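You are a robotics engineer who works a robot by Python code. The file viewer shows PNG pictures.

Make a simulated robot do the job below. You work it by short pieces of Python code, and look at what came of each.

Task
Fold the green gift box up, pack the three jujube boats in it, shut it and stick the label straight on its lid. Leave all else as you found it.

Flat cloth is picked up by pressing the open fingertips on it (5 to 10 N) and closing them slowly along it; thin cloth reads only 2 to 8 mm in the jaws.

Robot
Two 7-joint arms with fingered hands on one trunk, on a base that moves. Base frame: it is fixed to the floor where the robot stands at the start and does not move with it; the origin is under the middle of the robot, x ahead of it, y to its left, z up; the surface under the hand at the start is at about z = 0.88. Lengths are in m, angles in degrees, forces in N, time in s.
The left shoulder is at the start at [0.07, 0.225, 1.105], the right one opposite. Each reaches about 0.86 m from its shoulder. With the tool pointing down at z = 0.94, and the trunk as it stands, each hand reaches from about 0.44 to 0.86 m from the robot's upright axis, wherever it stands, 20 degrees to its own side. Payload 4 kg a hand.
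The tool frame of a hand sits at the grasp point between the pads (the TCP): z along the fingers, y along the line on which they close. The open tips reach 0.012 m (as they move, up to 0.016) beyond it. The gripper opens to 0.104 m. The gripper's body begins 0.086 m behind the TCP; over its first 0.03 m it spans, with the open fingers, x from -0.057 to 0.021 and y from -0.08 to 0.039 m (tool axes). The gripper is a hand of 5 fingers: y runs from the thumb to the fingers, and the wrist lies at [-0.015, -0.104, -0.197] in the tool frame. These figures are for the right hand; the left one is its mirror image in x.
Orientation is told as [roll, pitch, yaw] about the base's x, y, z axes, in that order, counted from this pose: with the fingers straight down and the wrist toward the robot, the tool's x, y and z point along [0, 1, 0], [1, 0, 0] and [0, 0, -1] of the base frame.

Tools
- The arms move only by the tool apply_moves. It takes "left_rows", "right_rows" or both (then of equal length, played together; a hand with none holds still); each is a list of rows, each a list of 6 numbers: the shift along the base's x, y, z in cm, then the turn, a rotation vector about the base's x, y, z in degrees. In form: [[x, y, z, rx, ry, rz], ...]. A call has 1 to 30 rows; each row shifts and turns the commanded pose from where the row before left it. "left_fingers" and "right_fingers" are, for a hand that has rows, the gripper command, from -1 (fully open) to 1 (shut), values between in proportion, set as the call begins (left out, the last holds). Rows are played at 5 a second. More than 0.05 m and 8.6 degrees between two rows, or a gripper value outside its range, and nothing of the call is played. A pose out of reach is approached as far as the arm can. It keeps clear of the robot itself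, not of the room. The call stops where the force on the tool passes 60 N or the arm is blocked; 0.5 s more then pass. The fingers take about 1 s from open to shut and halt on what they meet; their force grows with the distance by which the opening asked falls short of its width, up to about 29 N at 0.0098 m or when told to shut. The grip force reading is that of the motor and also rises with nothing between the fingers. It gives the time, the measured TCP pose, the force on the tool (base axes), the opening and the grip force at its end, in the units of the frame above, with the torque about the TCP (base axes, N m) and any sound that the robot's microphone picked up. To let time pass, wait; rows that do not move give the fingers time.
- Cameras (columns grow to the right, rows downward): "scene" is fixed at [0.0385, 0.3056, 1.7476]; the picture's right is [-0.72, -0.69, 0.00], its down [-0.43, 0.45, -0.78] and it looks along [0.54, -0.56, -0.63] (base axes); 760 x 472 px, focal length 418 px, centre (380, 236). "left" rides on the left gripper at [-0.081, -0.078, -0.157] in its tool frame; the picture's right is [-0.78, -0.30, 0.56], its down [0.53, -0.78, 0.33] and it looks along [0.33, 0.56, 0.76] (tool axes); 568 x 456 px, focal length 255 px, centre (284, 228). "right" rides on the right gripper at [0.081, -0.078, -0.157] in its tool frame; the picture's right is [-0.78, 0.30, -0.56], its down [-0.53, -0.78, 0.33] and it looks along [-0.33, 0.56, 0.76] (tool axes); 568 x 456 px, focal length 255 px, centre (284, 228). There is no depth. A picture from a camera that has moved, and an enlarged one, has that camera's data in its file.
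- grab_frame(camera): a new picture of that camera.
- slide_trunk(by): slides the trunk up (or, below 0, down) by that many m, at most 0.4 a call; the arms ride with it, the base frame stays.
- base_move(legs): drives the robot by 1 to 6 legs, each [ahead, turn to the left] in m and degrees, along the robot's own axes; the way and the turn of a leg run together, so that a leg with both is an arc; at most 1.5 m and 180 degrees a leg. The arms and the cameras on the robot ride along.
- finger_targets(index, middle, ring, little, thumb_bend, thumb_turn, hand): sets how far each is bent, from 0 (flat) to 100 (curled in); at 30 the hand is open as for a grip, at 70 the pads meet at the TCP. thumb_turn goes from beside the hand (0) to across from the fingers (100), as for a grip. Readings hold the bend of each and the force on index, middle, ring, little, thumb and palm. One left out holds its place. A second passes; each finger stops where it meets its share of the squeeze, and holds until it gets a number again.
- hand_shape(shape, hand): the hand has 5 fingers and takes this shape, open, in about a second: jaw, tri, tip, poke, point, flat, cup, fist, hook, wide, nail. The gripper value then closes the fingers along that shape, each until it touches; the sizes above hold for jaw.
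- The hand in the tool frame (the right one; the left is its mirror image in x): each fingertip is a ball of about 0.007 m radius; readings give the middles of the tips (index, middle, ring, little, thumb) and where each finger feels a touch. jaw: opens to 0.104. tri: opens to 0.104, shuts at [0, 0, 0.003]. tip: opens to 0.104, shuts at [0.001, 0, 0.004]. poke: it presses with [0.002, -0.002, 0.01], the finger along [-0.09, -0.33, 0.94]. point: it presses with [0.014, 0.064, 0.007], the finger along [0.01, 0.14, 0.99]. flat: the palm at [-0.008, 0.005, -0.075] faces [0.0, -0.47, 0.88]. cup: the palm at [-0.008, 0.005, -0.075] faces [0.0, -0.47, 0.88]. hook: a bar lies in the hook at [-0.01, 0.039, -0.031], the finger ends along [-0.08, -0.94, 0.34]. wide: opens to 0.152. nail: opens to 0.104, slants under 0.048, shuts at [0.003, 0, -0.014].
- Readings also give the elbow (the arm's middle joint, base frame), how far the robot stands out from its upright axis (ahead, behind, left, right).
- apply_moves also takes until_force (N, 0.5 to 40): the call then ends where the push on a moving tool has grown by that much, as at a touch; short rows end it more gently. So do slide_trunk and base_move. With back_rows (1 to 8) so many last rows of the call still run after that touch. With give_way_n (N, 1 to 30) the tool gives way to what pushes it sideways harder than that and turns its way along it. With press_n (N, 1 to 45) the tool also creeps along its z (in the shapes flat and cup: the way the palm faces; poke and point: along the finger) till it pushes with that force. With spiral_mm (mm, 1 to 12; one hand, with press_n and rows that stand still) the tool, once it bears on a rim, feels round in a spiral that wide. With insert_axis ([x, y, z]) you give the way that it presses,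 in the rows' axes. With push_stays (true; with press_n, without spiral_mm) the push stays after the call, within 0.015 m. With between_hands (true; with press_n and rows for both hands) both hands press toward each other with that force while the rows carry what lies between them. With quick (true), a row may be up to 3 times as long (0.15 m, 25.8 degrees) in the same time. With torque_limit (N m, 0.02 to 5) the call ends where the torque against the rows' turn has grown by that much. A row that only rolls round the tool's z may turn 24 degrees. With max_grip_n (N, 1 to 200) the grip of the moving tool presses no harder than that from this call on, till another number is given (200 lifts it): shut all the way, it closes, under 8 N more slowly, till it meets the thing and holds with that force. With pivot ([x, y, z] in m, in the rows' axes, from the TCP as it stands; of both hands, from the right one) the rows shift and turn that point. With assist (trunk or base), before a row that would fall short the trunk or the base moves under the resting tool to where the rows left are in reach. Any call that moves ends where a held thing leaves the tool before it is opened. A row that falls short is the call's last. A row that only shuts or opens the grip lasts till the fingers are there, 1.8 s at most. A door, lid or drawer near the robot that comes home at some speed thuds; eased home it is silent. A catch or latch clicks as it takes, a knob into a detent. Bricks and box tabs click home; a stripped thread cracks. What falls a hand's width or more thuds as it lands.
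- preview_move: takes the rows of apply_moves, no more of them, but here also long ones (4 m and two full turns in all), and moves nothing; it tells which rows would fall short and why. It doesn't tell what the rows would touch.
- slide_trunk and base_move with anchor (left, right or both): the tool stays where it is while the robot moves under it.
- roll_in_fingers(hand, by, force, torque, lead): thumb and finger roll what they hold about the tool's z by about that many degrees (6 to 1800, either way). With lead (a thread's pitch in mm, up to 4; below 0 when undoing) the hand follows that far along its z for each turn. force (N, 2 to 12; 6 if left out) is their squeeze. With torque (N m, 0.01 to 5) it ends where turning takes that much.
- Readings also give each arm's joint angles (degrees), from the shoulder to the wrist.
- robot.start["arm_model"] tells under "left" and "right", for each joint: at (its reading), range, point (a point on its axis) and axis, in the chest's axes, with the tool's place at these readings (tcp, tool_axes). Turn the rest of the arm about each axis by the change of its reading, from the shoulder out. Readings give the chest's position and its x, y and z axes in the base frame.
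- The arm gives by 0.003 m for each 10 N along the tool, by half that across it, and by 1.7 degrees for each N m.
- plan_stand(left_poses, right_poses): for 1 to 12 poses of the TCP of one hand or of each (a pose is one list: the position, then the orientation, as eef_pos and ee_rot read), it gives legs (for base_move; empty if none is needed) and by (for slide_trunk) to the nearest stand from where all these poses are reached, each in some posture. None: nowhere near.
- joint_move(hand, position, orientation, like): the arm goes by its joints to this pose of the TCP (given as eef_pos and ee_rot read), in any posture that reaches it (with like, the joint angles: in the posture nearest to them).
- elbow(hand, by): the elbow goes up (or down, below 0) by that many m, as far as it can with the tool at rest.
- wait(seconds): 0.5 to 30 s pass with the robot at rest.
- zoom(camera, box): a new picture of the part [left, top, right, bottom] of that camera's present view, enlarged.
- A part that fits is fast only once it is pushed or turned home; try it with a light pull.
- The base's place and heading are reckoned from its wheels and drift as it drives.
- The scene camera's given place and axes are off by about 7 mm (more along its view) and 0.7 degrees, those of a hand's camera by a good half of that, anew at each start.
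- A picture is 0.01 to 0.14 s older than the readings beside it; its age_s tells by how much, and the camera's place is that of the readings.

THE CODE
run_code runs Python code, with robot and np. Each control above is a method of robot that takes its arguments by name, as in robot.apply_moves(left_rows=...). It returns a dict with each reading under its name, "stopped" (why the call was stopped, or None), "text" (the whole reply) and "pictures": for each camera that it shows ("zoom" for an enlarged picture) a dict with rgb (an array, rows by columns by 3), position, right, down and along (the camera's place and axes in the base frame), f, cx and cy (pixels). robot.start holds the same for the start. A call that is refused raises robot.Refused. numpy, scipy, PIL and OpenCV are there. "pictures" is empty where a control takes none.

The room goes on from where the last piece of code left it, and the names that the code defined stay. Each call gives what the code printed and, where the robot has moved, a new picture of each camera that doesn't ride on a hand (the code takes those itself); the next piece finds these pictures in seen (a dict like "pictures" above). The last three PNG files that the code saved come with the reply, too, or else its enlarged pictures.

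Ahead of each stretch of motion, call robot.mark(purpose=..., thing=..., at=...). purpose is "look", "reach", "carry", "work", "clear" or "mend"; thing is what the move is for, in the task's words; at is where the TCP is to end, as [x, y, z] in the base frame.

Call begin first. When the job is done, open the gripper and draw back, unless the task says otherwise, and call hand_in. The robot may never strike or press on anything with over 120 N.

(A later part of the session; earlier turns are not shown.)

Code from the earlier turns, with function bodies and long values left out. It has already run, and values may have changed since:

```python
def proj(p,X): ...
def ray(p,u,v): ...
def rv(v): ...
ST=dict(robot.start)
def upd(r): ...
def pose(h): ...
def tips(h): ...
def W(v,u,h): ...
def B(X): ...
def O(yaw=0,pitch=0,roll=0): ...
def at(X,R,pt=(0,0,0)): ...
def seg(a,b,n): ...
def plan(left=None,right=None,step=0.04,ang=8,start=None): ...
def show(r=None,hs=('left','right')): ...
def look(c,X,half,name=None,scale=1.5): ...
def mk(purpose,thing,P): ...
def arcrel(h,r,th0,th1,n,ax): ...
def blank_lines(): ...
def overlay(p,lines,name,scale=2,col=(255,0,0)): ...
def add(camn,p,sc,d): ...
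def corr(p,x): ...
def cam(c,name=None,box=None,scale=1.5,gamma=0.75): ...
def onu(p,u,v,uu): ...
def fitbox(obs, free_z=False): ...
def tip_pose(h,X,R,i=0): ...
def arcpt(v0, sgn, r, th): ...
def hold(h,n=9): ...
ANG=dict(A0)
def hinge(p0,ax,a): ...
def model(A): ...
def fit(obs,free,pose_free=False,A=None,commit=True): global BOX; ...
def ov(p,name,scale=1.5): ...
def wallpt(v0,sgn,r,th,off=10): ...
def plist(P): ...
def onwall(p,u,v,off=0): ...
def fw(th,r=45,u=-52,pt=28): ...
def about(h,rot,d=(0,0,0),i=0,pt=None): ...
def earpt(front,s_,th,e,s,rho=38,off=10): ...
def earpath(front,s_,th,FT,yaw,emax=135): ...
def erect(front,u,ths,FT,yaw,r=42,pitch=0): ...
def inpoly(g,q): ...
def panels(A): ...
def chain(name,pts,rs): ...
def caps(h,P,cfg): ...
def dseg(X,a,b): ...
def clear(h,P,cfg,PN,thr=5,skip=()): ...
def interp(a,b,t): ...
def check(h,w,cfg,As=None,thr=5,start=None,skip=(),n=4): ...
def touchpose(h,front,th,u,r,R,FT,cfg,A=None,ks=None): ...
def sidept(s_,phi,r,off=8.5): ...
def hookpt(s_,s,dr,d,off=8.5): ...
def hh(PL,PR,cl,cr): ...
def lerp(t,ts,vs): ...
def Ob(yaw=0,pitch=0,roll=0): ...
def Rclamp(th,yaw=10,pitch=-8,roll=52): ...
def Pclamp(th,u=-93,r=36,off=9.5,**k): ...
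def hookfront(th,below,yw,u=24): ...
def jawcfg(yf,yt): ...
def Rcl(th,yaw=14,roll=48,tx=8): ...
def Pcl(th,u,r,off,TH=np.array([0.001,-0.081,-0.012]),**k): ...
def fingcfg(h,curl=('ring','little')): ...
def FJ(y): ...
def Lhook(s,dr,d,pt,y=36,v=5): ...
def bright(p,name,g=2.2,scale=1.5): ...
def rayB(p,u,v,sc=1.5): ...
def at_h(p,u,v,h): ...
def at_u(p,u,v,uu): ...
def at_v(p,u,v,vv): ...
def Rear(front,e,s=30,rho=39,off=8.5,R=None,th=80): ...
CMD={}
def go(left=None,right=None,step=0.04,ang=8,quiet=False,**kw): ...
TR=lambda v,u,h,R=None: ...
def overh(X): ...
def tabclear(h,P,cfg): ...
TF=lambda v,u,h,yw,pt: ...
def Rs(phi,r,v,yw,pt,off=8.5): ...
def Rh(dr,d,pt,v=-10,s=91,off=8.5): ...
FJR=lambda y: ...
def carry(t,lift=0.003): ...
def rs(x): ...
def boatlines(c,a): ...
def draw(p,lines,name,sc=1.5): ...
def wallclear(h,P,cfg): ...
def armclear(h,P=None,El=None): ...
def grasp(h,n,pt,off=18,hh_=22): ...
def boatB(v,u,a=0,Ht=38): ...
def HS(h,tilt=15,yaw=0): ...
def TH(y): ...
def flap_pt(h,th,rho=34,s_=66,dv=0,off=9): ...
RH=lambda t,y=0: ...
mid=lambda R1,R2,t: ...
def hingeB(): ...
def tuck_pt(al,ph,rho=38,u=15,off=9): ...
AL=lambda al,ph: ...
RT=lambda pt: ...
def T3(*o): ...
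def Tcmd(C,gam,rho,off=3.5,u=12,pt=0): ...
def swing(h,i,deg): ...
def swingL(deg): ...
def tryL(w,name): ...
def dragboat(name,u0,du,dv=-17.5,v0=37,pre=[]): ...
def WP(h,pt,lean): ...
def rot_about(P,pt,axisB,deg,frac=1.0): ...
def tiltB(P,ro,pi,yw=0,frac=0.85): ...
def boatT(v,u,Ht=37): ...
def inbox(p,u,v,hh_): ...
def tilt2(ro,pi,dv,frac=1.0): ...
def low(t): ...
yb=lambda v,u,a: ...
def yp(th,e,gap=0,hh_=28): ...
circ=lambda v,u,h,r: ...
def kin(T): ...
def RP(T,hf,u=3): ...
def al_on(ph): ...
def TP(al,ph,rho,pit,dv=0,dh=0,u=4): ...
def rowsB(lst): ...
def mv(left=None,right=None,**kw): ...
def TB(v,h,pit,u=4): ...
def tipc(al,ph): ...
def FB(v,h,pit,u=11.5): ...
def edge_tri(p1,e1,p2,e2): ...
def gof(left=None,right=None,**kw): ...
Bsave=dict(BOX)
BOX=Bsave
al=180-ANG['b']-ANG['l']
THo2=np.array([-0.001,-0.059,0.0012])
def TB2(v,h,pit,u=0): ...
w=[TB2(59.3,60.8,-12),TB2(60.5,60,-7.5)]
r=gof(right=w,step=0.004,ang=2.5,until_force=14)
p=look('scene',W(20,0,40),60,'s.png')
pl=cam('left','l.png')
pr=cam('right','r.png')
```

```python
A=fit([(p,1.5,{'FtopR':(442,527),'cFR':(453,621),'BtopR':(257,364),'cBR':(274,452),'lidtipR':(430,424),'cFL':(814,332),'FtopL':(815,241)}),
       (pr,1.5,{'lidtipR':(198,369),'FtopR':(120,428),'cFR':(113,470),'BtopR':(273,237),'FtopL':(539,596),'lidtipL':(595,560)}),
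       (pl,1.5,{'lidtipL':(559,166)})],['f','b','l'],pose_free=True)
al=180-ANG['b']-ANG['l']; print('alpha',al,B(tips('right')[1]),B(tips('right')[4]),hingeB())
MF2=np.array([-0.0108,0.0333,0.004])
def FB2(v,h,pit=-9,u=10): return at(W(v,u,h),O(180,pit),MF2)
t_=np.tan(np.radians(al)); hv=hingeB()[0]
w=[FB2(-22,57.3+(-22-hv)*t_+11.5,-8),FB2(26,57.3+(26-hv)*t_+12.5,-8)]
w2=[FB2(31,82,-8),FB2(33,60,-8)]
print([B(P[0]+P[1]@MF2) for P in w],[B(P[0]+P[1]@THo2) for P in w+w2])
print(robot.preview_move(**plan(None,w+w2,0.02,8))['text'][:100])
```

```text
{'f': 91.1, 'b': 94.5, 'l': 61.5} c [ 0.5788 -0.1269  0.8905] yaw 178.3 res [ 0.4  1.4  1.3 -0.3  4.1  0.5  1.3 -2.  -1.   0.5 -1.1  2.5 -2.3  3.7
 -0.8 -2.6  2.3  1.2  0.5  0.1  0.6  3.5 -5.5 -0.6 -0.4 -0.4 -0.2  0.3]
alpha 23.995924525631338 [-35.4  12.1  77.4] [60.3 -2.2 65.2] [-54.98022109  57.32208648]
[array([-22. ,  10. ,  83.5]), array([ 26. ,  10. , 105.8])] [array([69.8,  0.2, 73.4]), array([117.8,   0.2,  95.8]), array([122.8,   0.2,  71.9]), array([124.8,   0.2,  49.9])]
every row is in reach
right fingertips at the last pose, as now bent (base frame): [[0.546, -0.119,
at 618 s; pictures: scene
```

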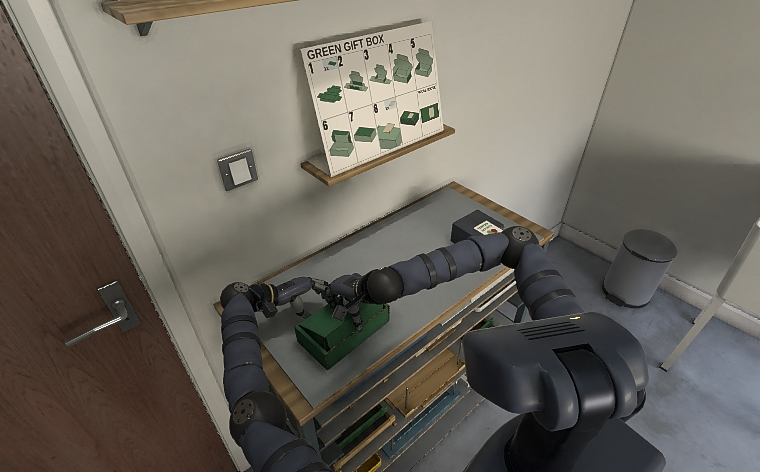

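```python
print(B(CMD['right'][0]+CMD['right'][1]@MF2))
w=[FB2(-28,67,-7,12),FB2(-23,81,-8,11),FB2(26,104,-8)]
mk('work','green gift box lid',w2[-1])
r=gof(right=w,step=0.014,ang=4)
if r['stopped'] and 'held thing' in r['stopped']:
    print('resume'); CMD['right']=None
    fv=B(tips('right')[1])[0]
    r=gof(right=[P for P in w if B(P[0]+P[1]@MF2)[0]>fv+2],step=0.014,ang=4)
pl=cam('left','l.png')
if not r['stopped']:
    r=gof(right=w2,step=0.008,until_force=10); show(None,['left']); print(r.get('right_touch'))
p=look('scene',W(20,0,40),60,'s.png'); pr=cam('right','r.png')
```

```text
[-31.8  12.3  69.3]
stopped: stopped in row 5 (right hand): the held thing left the tool; the commanded pose is now the measured one t 619.2
  > right joints allow a turn about the tool's z of: [120.0, -210.0]
  > stopped in row 5 (right hand): the held thing left the tool; the commanded pose is now the measured one
right tcpB [15.5 -2.8 82.1] rot [0.0, -8.2, -1.8] F(box) [-0.4 -0.7  0.5] gap 0.0752 ff [0.0, 0.1, 0.0, 0.0, 0.0, 0.1]
   index [-18.2  -8.7  83. ] mid [-15.    5.8  82.9] thumb [70.6 -2.7 72.8] q [100.3, 29.4, -93.4, 109.2, 55.1, -75.8, 77.4]
resume
stopped: None t 620.6
  > right joints allow a turn about the tool's z of: [110.0, -220.0]
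right tcpB [ 58.7   0.7 104.7] rot [0.0, -8.4, -1.8] F(box) [-0.8  0.7  0.6] gap 0.0752 ff [0.0, 0.0, 0.0, 0.0, 0.1, 0.0]
   index [ 25.   -5.2 105.7] mid [ 28.2   9.3 105.6] thumb [113.8   0.7  95.2] q [102.8, 32.3, -90.7, 118.0, 57.8, -81.2, 80.8]
stopped: None t 622.8
  > right joints allow a turn about the tool's z of: [100.0, -230.0]
right tcpB [66.3  0.  64.6] rot [0.0, -8.8, -1.7] F(box) [-0.9 -1.1  6.7] gap 0.0752 ff [0.1, 7.4, 0.1, 0.1, 0.0, 0.1]
   index [32.6 -6.  65.8] mid [35.9  8.5 65.7] thumb [121.4   0.2  54.7] q [99.0, 32.8, -94.5, 120.8, 51.0, -79.7, 85.0]
left tcpB [-70.7 -11.4  37.8] rot [-23.2, -23.5, -84.5] F(box) [0.5 0.5 0.1] gap 0.0435 ff [0.0, 0.1, 0.1, 0.0, 0.0, 0.0]
   index [-66.4  16.7  48.7] mid [-83.1  17.5  42.5] thumb [-65.9 -37.4  23.6] q [79.5, 7.6, -67.3, 27.9, 130.0, -78.3, -60.1]
[None, [-0.0108, 0.0306, 0.0119], None, None, None]
at 623 s; pictures: scene, l.png, s.png, r.png
```

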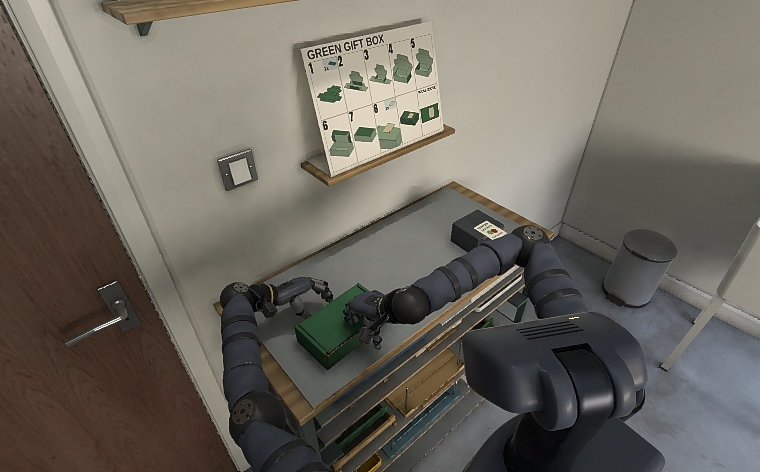

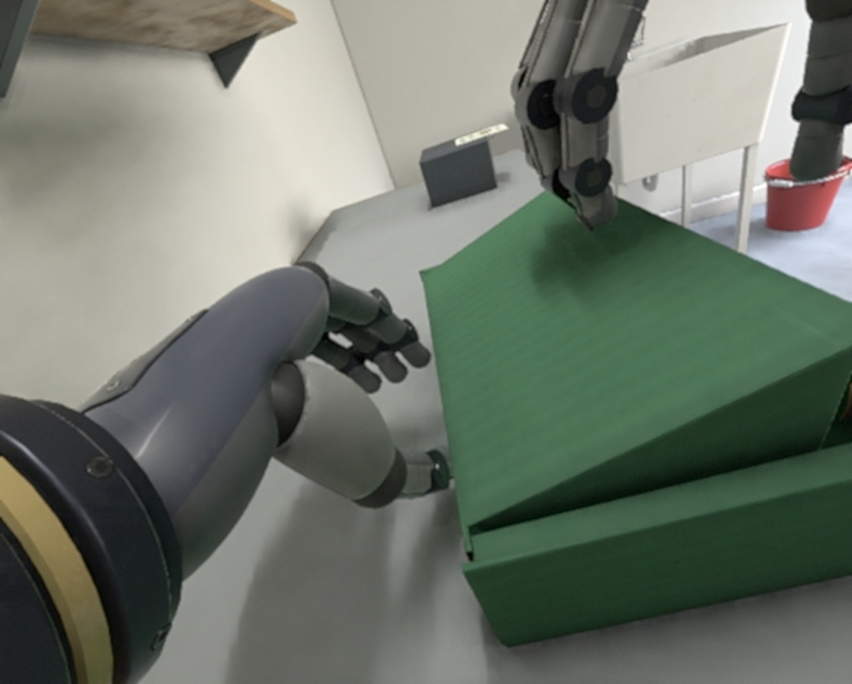

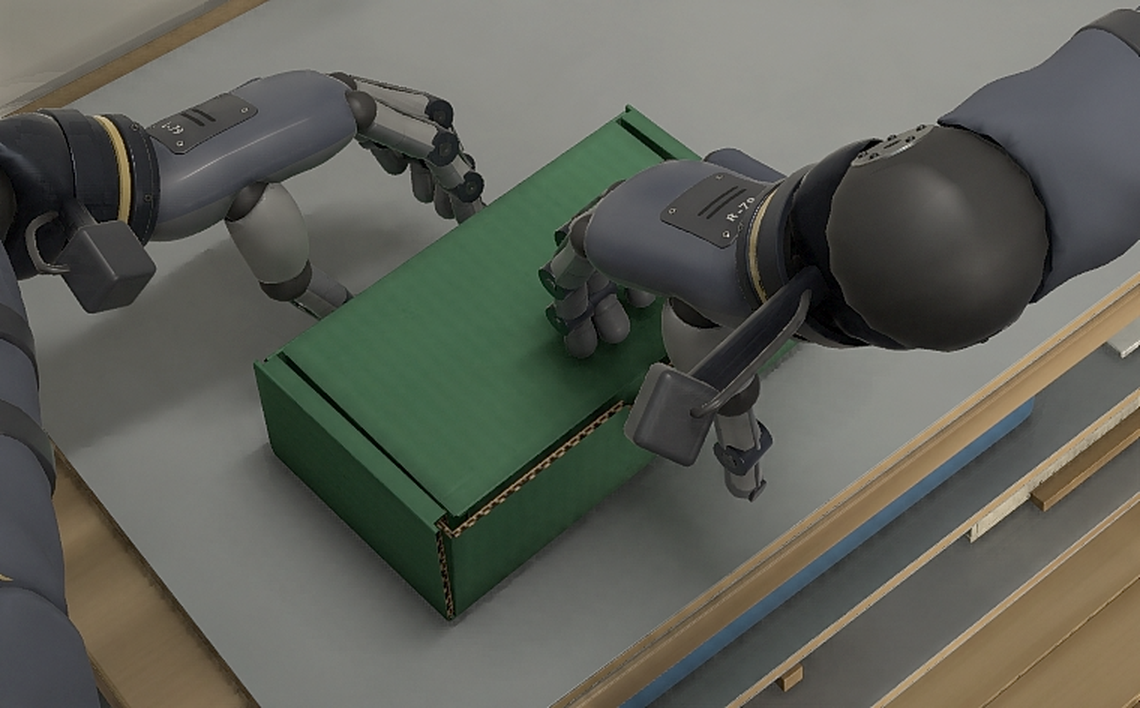

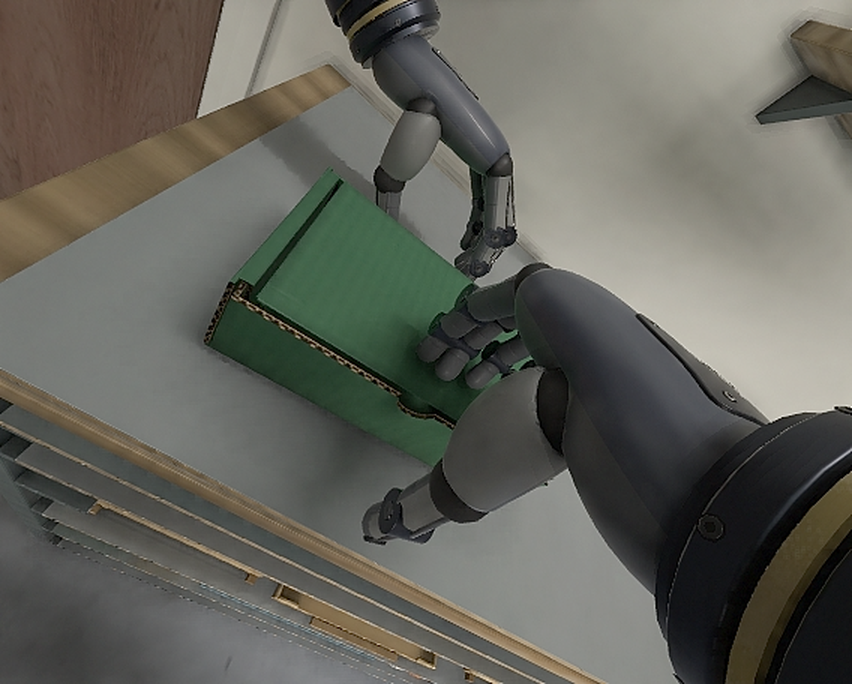

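```python
pd=cam('scene','s.png',[440,200,520,250],1.5)
pc=cam('scene','c.png',[370,85,450,155],1.5)
pl2=cam('left','l.png',[265,60,365,140],1.5)
```

```text
at 623 s; pictures: s.png, c.png, l.png
```

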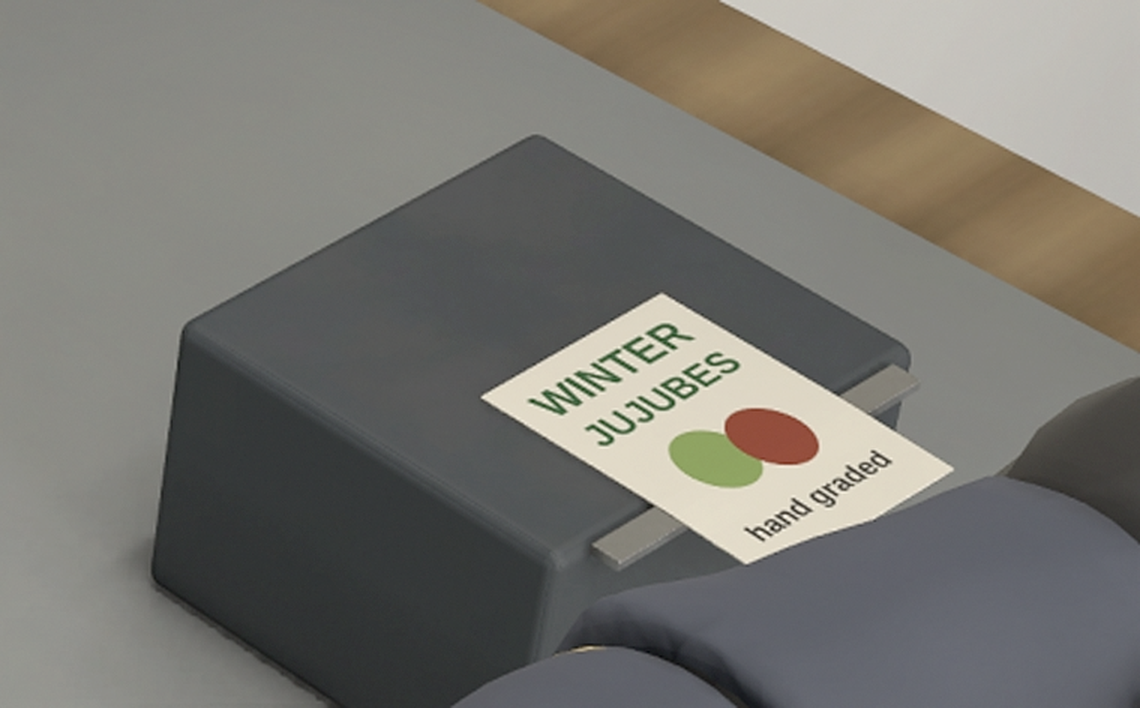

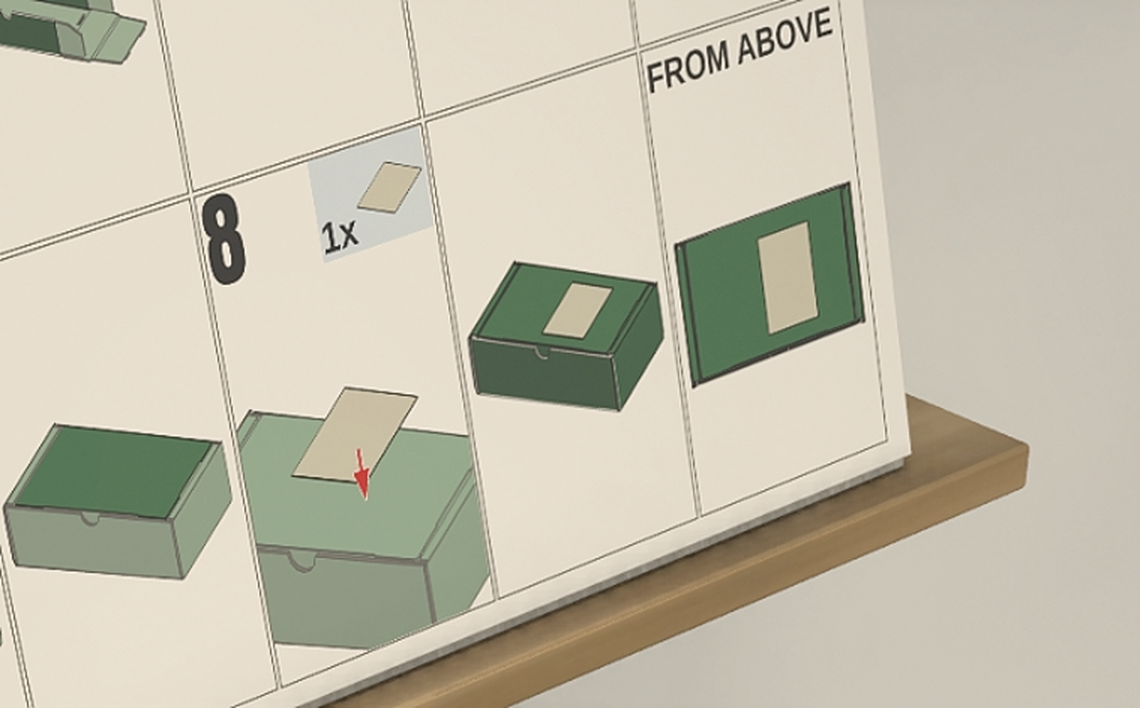

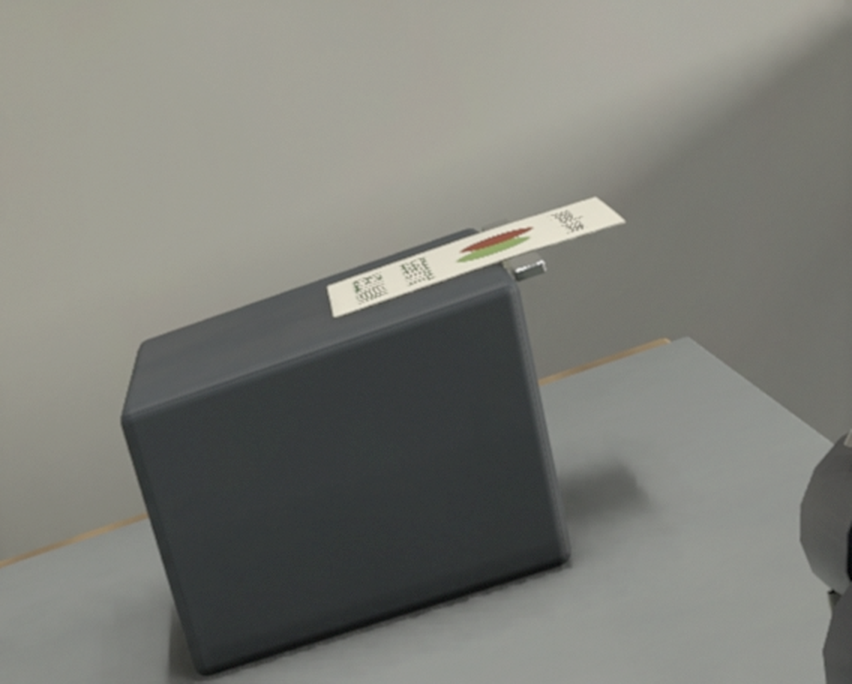

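```python
import cv2
Hm=cv2.getPerspectiveTransform(np.float32([(675,245),(850,183),(865,321),(693,388)]),np.float32([(-104.5,-61),(104.5,-61),(104.5,61),(-104.5,61)]))
print(cv2.perspectiveTransform(np.float32([[(757,238),(807,222),(818,315),(769,335)]]),Hm))
def tri2(*obs):
    A=np.zeros((3,3));b=np.zeros(3)
    for pp,u,v in obs:
        d=ray(pp,u/1.5,v/1.5); M=np.eye(3)-np.outer(d,d); A+=M; b+=M@pp['position']
    X=np.linalg.solve(A,b); e=[np.linalg.norm(np.cross(X-pp['position'],ray(pp,u/1.5,v/1.5)))*1000 for pp,u,v in obs]
    return X,np.round(e,1)
for n,a,b in (('farL',(481,397),(334,317)),('farR',(662,293),(327,286)),('nearR',(953,469),(596,197)),('dfarL',(187,326),(122,414)),('dfarR',(537,134),(141,342)),('dnearL',(552,556),(515,281)),('dbotL',(153,580),(200,673)),('barL',(620,566),(545,266))):
    X,e=tri2((pd,*a),(pl2,*b)); print(n,np.round(X,4),e)
```

```text
[[[-11.723747 -42.859077]
  [ 48.350452 -41.209225]
  [ 48.91527   40.383503]
  [-11.089223  41.38978 ]]]
farL [ 0.5352 -0.6333  0.9639] [0.8 0.8]
farR [ 0.5273 -0.6928  0.9641] [0.9 0.9]
nearR [ 0.4478 -0.6812  0.9633] [0.8 0.8]
dfarL [ 0.5988 -0.6136  0.9618] [1. 1.]
dfarR [ 0.5829 -0.7285  0.9628] [1. 1.]
dnearL [ 0.4931 -0.5971  0.9628] [0.1 0.1]
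dbotL [ 0.5987 -0.6129  0.8901] [1.1 1.1]
barL [ 0.4823 -0.6059  0.9618] [0.7 0.7]
at 623 s; pictures: none, as the robot has not moved
```

```python
R0_=np.array([[0,1,0],[1,0,0],[0,0,-1.]]).T
def OD(pit,yaw=-8.2,roll=0): return rv([0,0,yaw])@rv([roll,0,0])@rv([0,pit,0])@R0_
print(np.round(OD(-9,BOX['yaw']-180)-O(180,-9),4).max())
eD=np.array([np.cos(np.radians(-8.2)),np.sin(np.radians(-8.2)),0]); LN=np.array([0.4519,-0.6516,0.9637])
up=np.array([0,0,1.])
def DP(s,dz,pit): return (LN+eD*s/1000+up*dz/1000,OD(pit))
P0=(pose('right')[0]+[0,0,0.035],pose('right')[1])
for pg in (-88,-80):
    path=[P0,((0.47,-0.28,1.03),OD(-35,-4)),((0.41,-0.48,1.02),OD(-68,-7)),DP(-55,12,pg),DP(8,0,pg)]
    path=[(np.array(a),b) for a,b in path]
    t=robot.preview_move(**plan(None,path,0.1,20))['text']; print(pg,t[:600])
    path2=path+[DP(0,35,-72),(np.array([0.45,-0.4,1.01]),OD(-72,-5)),(W(30,18,100),O(180,-72)),(W(30,18,77),O(180,-72))]
    t=robot.preview_move(**plan(None,path2,0.1,20))['text']; print(pg,t[:600])
```

```text
0.0
-88 right hand would fall short: row 4, 5, 6 (row 4: joint 4 at its end (1 is at the shoulder); short by 0.056 m and 10.0 degrees; another posture of the arm reaches the last pose; with assist the robot looks for a place from which the rows are in reach)
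right fingertips at the last pose, as now bent (base frame): [[0.466, -0.649, 0.994], [0.463, -0.663, 0.991], [0.457, -0.681, 0.995], [0.443, -0.694, 0.997], [0.459, -0.654, 0.904]]
-88 right hand would fall short: row 4, 5, 6, 16 (row 4: joint 4 at its end (1 is at the shoulder); short by 0.056 m and 10.0 degrees; another posture of the arm reaches the last pose; with assist the robot looks for a place from which the rows are in reach)
right fingertips at the last pose, as now bent (base frame): [[0.563, -0.139, 0.995], [0.562, -0.154, 0.992], [0.559, -0.172, 0.997], [0.547, -0.187, 1.003], [0.532, -0.145, 0.91]]
-80 right hand would fall short: row 4, 5, 6 (row 4: joint 4 at its end (1 is at the shoulder); short by 0.056 m and 10.0 degrees; another posture of the arm reaches the last pose; with assist the robot looks for a place from which the rows are in reach)
right fingertips at the last pose, as now bent (base frame): [[0.47, -0.649, 0.992], [0.468, -0.664, 0.99], [0.462, -0.681, 0.994], [0.448, -0.695, 0.998], [0.451, -0.653, 0.904]]
-80 right hand would fall short: row 4, 5, 6, 16 (row 4: joint 4 at its end (1 is at the shoulder); short by 0.056 m and 10.0 degrees; another posture of the arm reaches the last pose; with assist the robot looks for a place from which the rows are in reach)
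right fingertips at the last pose, as now bent (base frame): [[0.563, -0.139, 0.995], [0.562, -0.154, 0.992], [0.558, -0.172, 0.997], [0.547, -0.187, 1.003], [0.532, -0.145, 0.91]]
at 623 s; pictures: scene
```

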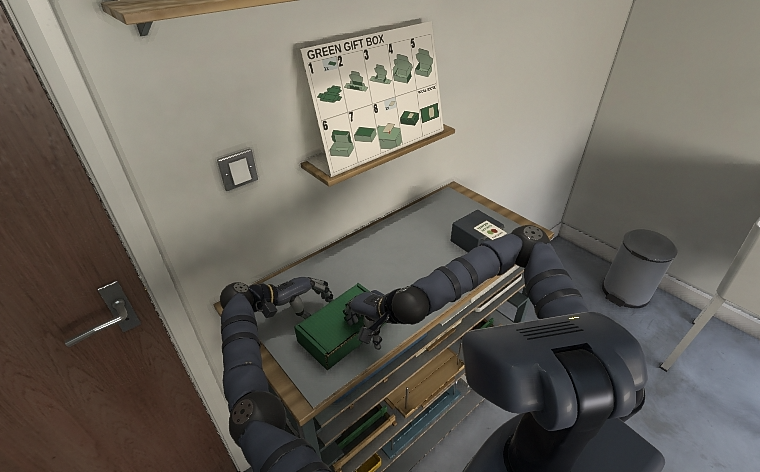

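```python
pg=-88
path=[P0,(np.array((0.53,-0.30,1.02)),OD(-22,-4)),(np.array((0.48,-0.50,1.03)),OD(-48,-7)),DP(-45,25,-76),DP(-30,3,pg),DP(8,0,pg)]
t=robot.preview_move(**plan(None,path,0.1,20))['text']; print(t[:400])
back=[DP(4,35,-72),(np.array([0.50,-0.52,1.01]),OD(-68,-6)),(np.array([0.55,-0.33,1.01]),OD(-68,-4)),(W(28,18,105),O(180,-70)),(W(28,18,77),O(180,-72))]
rows=plan(None,path+back,0.1,20); print(len(rows['right_rows']))
t=robot.preview_move(**rows); print(t['text'][:400]); print([k for k in t.keys()])
for P in path+back:
    wr=P[0]+P[1]@np.array([-0.015,-0.104,-0.197]); print(np.round(wr,3),round(np.linalg.norm(wr-[0.035,-0.231,1.108]),3))
```

```text
every row is in reach
right fingertips at the last pose, as now bent (base frame): [[0.466, -0.648, 0.993], [0.463, -0.663, 0.99], [0.457, -0.68, 0.995], [0.443, -0.694, 0.997], [0.459, -0.654, 0.904]]
18
every row is in reach
right fingertips at the last pose, as now bent (base frame): [[0.565, -0.139, 0.994], [0.563, -0.154, 0.991], [0.56, -0.172, 0.996], [0.549, -0.187, 1.002], [0.534, -0.145, 0.909]]
['stopped', 'text', 'every row is in reach', 'right fingertips at the last pose, as now bent (base frame)', 'pictures']
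[ 0.379 -0.136  1.169] 0.362
[ 0.359 -0.303  1.164] 0.337
[ 0.264 -0.489  1.085] 0.345
[ 0.191 -0.629  0.935] 0.461
[ 0.222 -0.634  0.87 ] 0.504
[ 0.259 -0.639  0.867] 0.524
[ 0.236 -0.636  0.961] 0.475
[ 0.278 -0.512  0.987] 0.39
[ 0.328 -0.33   0.987] 0.332
[ 0.329 -0.153  0.965] 0.336
[ 0.33  -0.153  0.929] 0.354
at 623 s; pictures: scene
```

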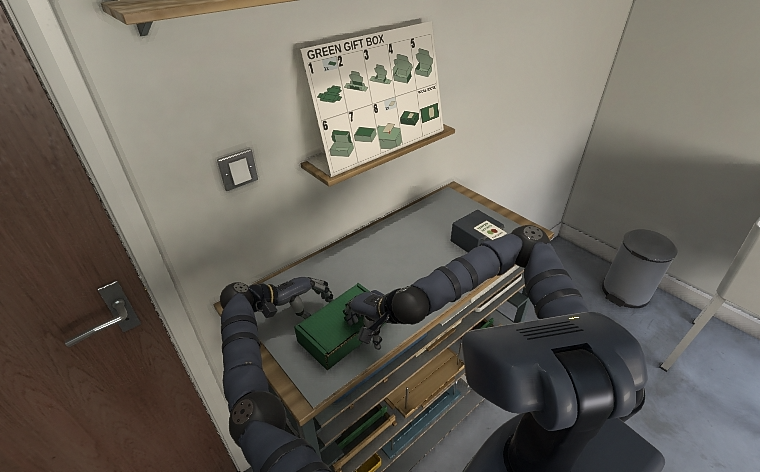

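```python
mk('clear','green gift box lid',P0)
r=gof(right=[P0],step=0.02)
r=upd(robot.hand_shape(shape='tri',hand='right')); show(r,['right']); print(r['right_fingertips'])
p=look('scene',W(20,0,40),60,'s.png'); pl=cam('left','l.png'); pr=cam('right','r.png')
```

```text
stopped: None t 624.3
  > right joints allow a turn about the tool's z of: [110.0, -230.0]
right tcpB [64.9  2.7 99.4] rot [-0.1, -8.9, -1.7] F(box) [-0.4 -0.1  0.9] gap 0.0752 ff [0.1, 0.0, 0.0, 0.1, 0.0, 0.0]
   index [ 31.1  -3.3 100.7] mid [ 34.4  11.2 100.6] thumb [119.9   2.8  89.4] q [103.6, 33.1, -91.9, 119.8, 57.1, -80.9, 82.2]
stopped: None t 625.2
right tcpB [65.1  2.5 99.6] rot [-0.1, -8.9, -1.7] F(box) [0.2 0.1 0.8] gap 0.097 ff [0.0, 0.0, 0.1, 0.1, 0.0, 0.0]
   index [ 11.3  -6.6 104.1] mid [  5.6  12.  105.6] thumb [123.7   2.8  89.5] q [103.6, 33.1, -91.9, 119.8, 57.2, -80.9, 82.2]
[[0.0091, 0.0538, 0.0039], [-0.0095, 0.0597, 0.0033], [-0.025, -0.0069, -0.053], [-0.0367, -0.0079, -0.0572], [-0.0004, -0.0595, 0.0009]]
at 629 s; pictures: scene, s.png, l.png, r.png
```

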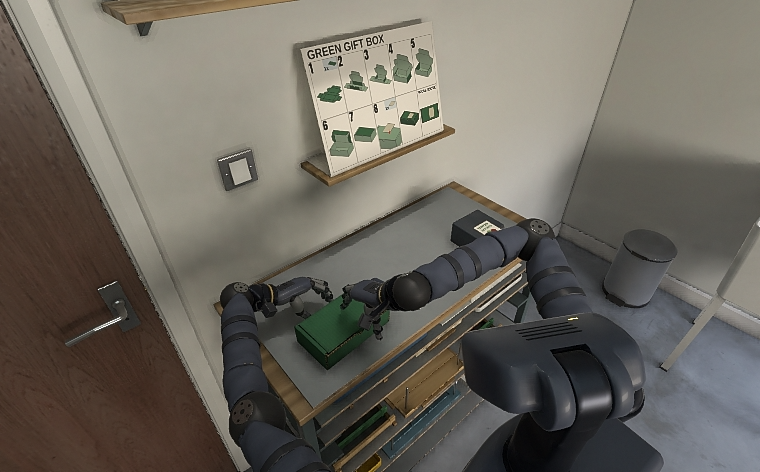

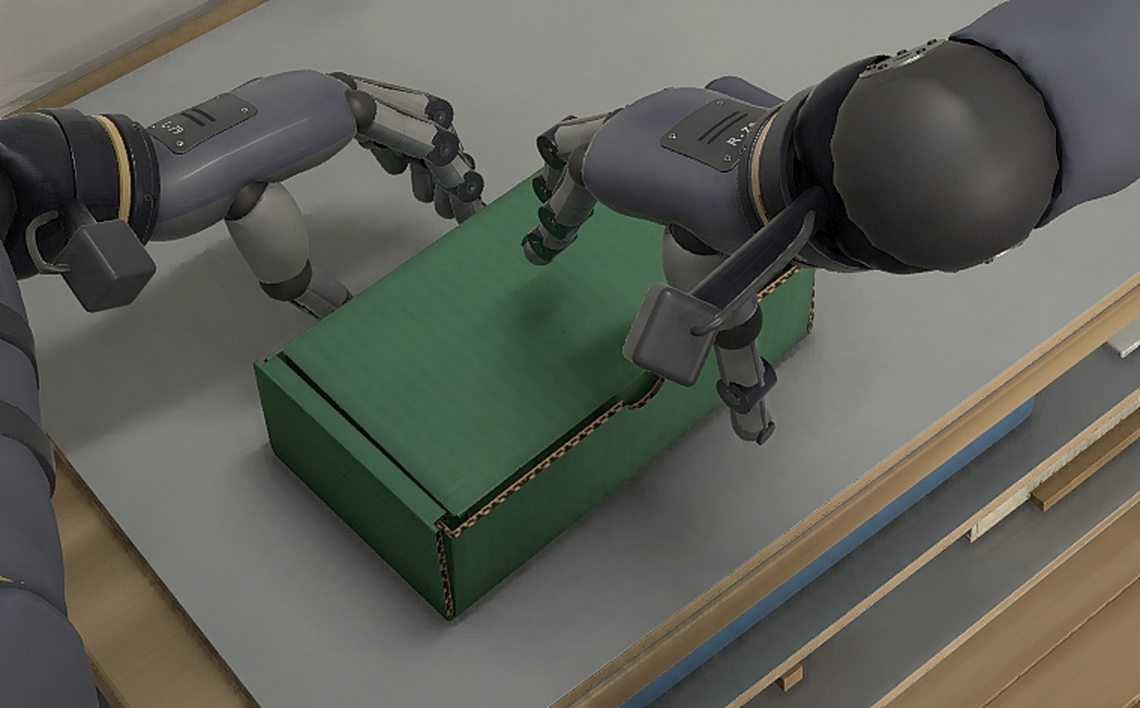

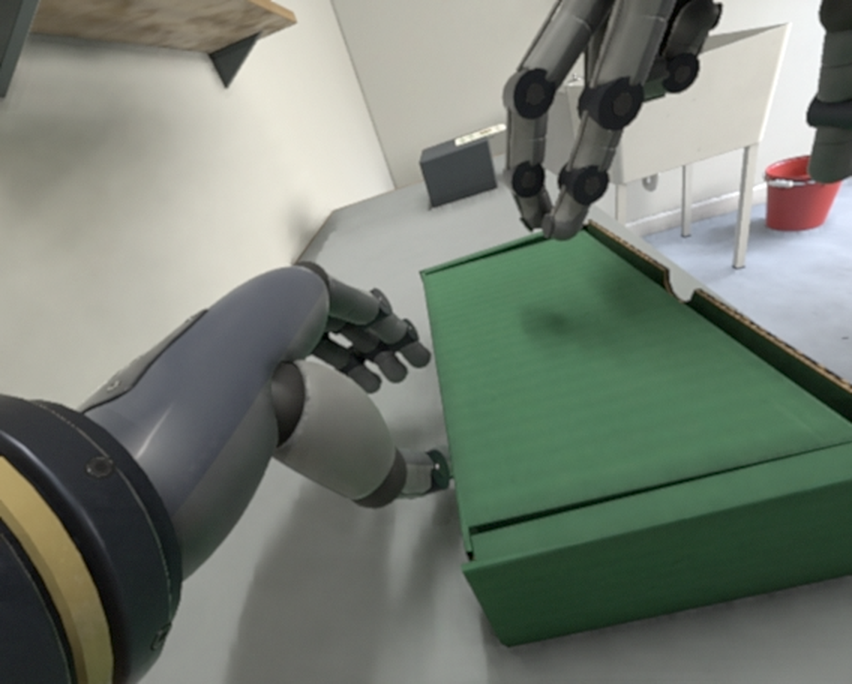

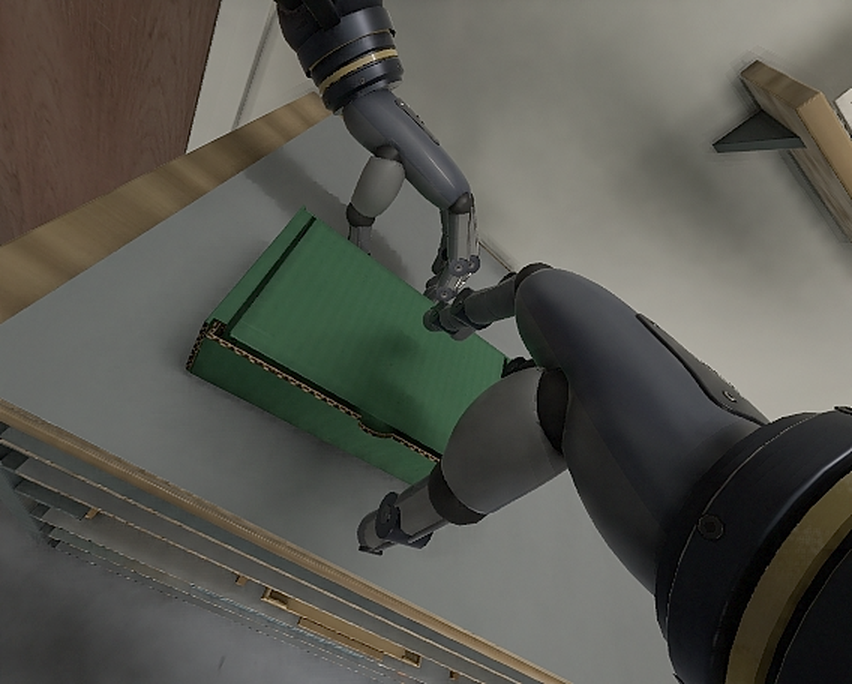

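```python
w=[(np.array((0.53,-0.30,1.02)),OD(-22,-4)),(np.array((0.48,-0.50,1.03)),OD(-48,-7)),DP(-45,25,-76),DP(-30,2,pg)]
mk('reach','label',DP(8,0,pg))
r=gof(right=w,step=0.04,ang=7,right_fingers=0.35); print(r['right_fingertips'],r['right_eef_pos'],r['right_elbow'])
pd=cam('scene','s.png',[450,205,530,255],1.5); pr=cam('right','r.png'); pl2=cam('left','l.png',[285,50,385,130],1.5)
```

```text
stopped: None t 634.8
  > right joints allow a turn about the tool's z of: [50.0, -230.0]
right tcpB [142.6 526.5  75.9] rot [-6.4, -88.2, -1.8] F(box) [0.7 0.6 0. ] gap 0.0352 ff [0.0, 0.0, 0.1, 0.1, 0.0, 0.0]
   index [137.2 517.8  99.9] mid [138.4 536.3  99.7] thumb [139.5 526.8  51.2] q [-18.8, 56.1, 15.7, 82.8, 39.8, 47.5, 22.9]
[[0.0092, 0.0241, 0.0036], [-0.0093, 0.0239, 0.0045], [-0.024, -0.0067, -0.0547], [-0.0368, -0.0082, -0.0624], [0.0002, -0.0246, 0.0039]] [0.4211, -0.6491, 0.9664] [-0.0475, -0.4942, 0.9296]
at 635 s; pictures: scene, s.png, r.png, l.png
```

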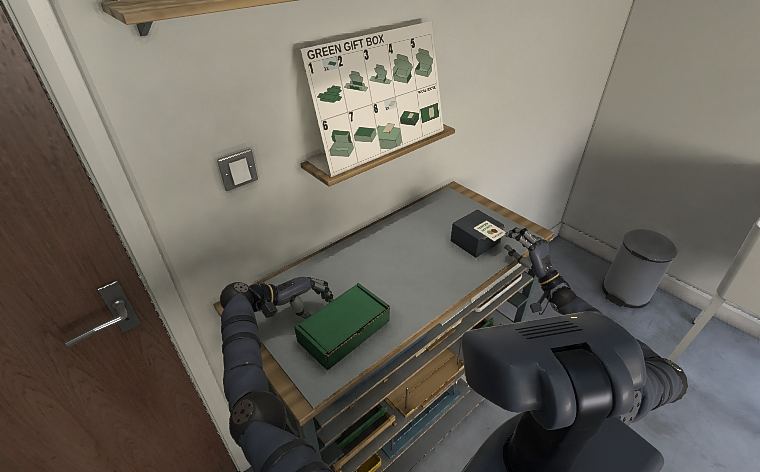

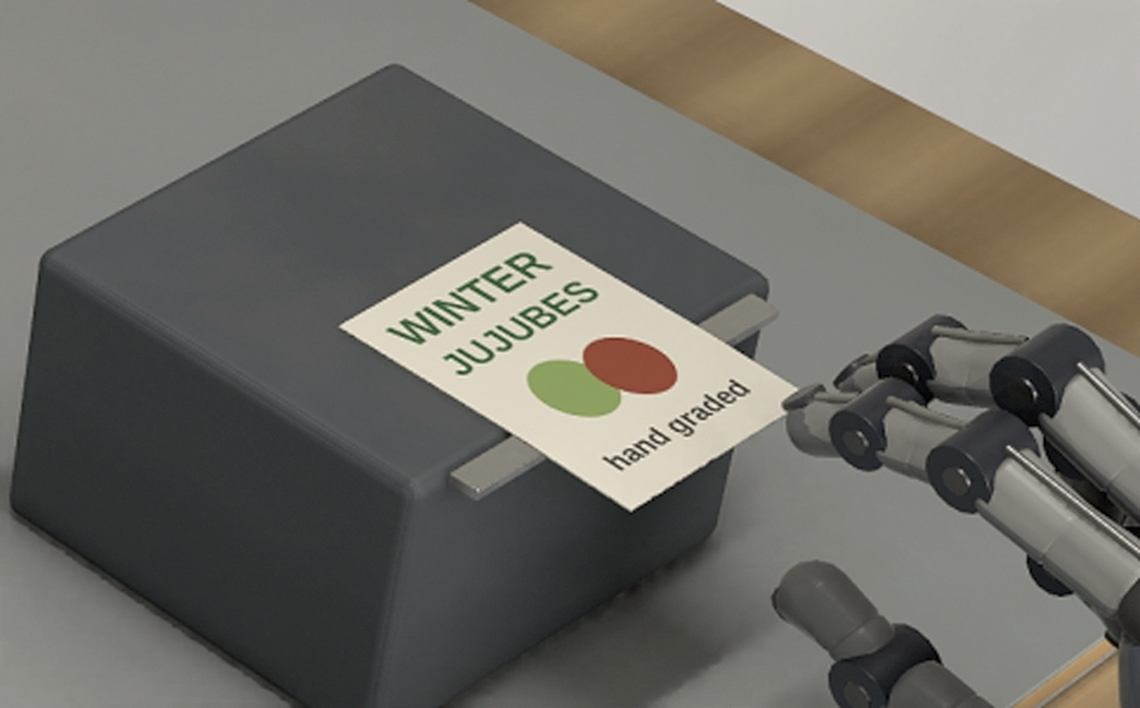

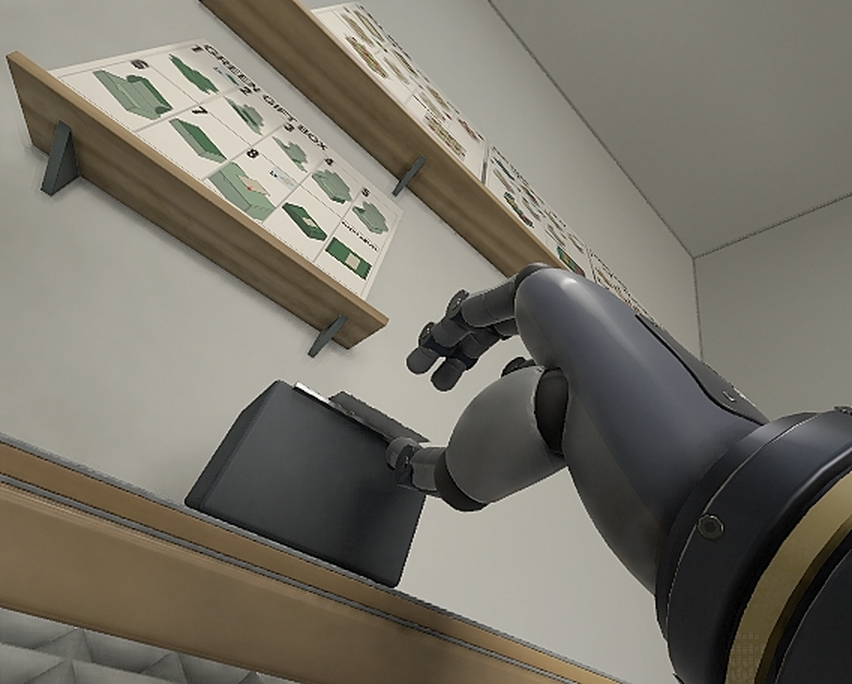

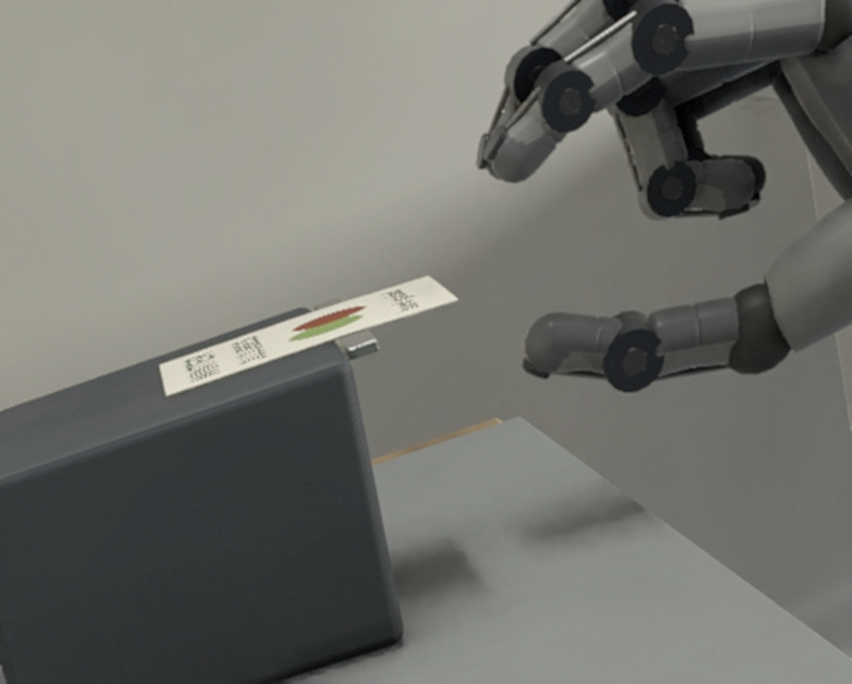

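```python
tp=tips('right')
for n,a,b,k in (('thumb',(813,594),(551,340),4),('index',(816,425),(511,156),0)):
    X,e=tri2((pd,*a),(pl2,*b)); print(n,np.round(X,4),e,'reading-seen',np.round((tp[k]-X)*1000,1))
X,e=tri2((pd,631,511),(pl2,458,299)); print('nearL',X,e)
X2,e=tri2((pl2,458,299),(pr,342,390)); print('nearL l+r',X2,e)
X3,e=tri2((pl2,428,276),(pr,431,441)); print('nearR l+r',X3,e)
print(proj(pr,X)*1.5, proj(pr,np.array([0.4478,-0.6812,0.9633]))*1.5,proj(pr,tp[0])*1.5,proj(pr,tp[4])*1.5)
print('mid',(X+np.array([0.4478,-0.6812,0.9633]))/2)
prz=cam('right','r.png',[180,225,310,329],1.5)
```

```text
thumb [ 0.4245 -0.6488  0.9424] [1.2 1.2] reading-seen [-0.3 -0.6 -0.7]
index [ 0.4294 -0.6412  0.9899] [1.7 1.7] reading-seen [-2.7  0.7  0.4]
nearL [ 0.45526909 -0.62040076  0.9646197 ] [1.2 1.2]
nearL l+r [ 0.45672767 -0.62032155  0.96416603] [1.4 1.4]
nearR l+r [ 0.44849077 -0.68131213  0.96441125] [1.1 1.1]
[345.49941468 386.76231021] [432.11283388 441.05872079] [421.86172427 358.15667918] [405.27858536 450.47195538]
mid [ 0.45153455 -0.65080038  0.96395985]
at 635 s; pictures: r.png
```

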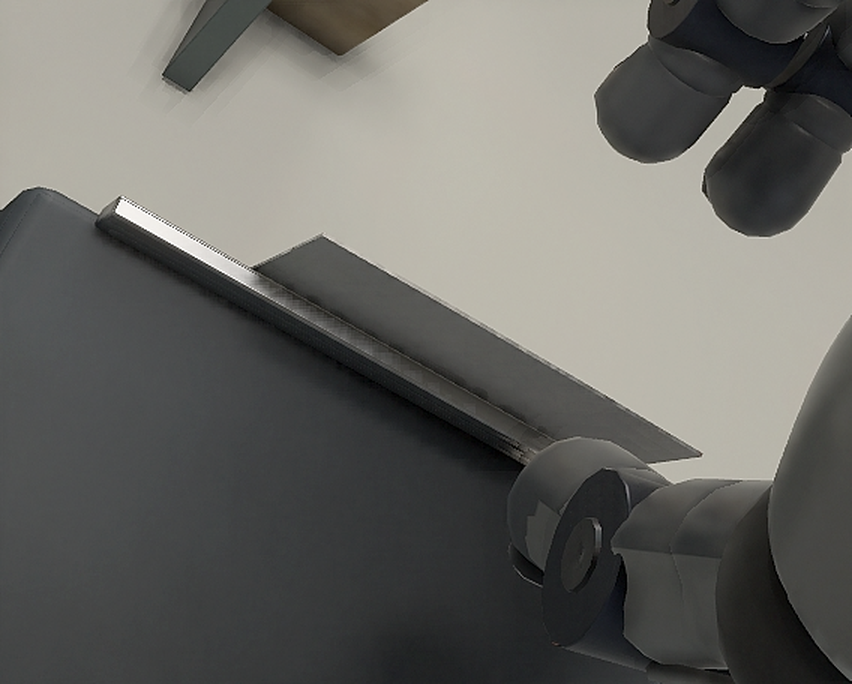

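```python
LN=np.array([0.4518,-0.6506,0.9640])
G=DP(7.5,0,-89)
r=gof(right=[G],step=0.013,until_force=5); print(r['right_eef_pos'])
if not r['stopped']:
    r=upd(robot.apply_moves(right_rows=[[0]*6]*2,right_fingers=1,max_grip_n=10)); show(r,['right']); print(r['right_fingertips'],r.get('right_touch'),r['right_gripper_force'])
pd=cam('scene','s.png',[450,205,530,255],1.5); pr=cam('right','r.png',[180,210,330,330],1.5); pl2=cam('left','l.png',[285,50,385,130],1.5)
```

```text
stopped: None t 636.6
  > right joints allow a turn about the tool's z of: [290.0, -230.0]
right tcpB [105.1 529.5  76.7] rot [-2.4, -88.9, -5.8] F(box) [0.1 0.7 0.3] gap 0.0352 ff [0.0, 0.0, 0.1, 0.1, 0.0, 0.0]
   index [100.  520.8 100.8] mid [101.2 539.3 100.6] thumb [101.7 529.7  52.1] q [-7.1, 55.8, 7.4, 77.0, 38.0, 46.8, 23.4]
[0.4585, -0.6532, 0.9672]
stopped: None t 638.5
  > right joints allow a turn about the tool's z of: [290.0, -230.0]
right tcpB [105.3 529.2  77.2] rot [-1.2, -88.8, -6.9] F(box) [-0.3 -0.2  0.5] gap 0.0001 ff [7.8, 2.7, 0.1, 0.1, 8.5, 0.0]
   index [100.8 521.8  79.5] mid [102.8 539.1  80.3] thumb [102.8 529.4  69.7] q [-7.1, 55.9, 7.5, 77.1, 38.1, 46.8, 23.4]
[[0.0079, 0.0023, 0.0036], [-0.0095, 0.0031, 0.0035], [-0.0254, -0.0069, -0.0593], [-0.0358, -0.0082, -0.0647], [0.0001, -0.0075, 0.0027]] [[0.0086, -0.0021, 0.0044], [-0.0098, -0.0017, 0.0031], None, None, [-0.0007, -0.0031, 0.0029]] 9.8
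at 639 s; pictures: scene, s.png, r.png, l.png
```

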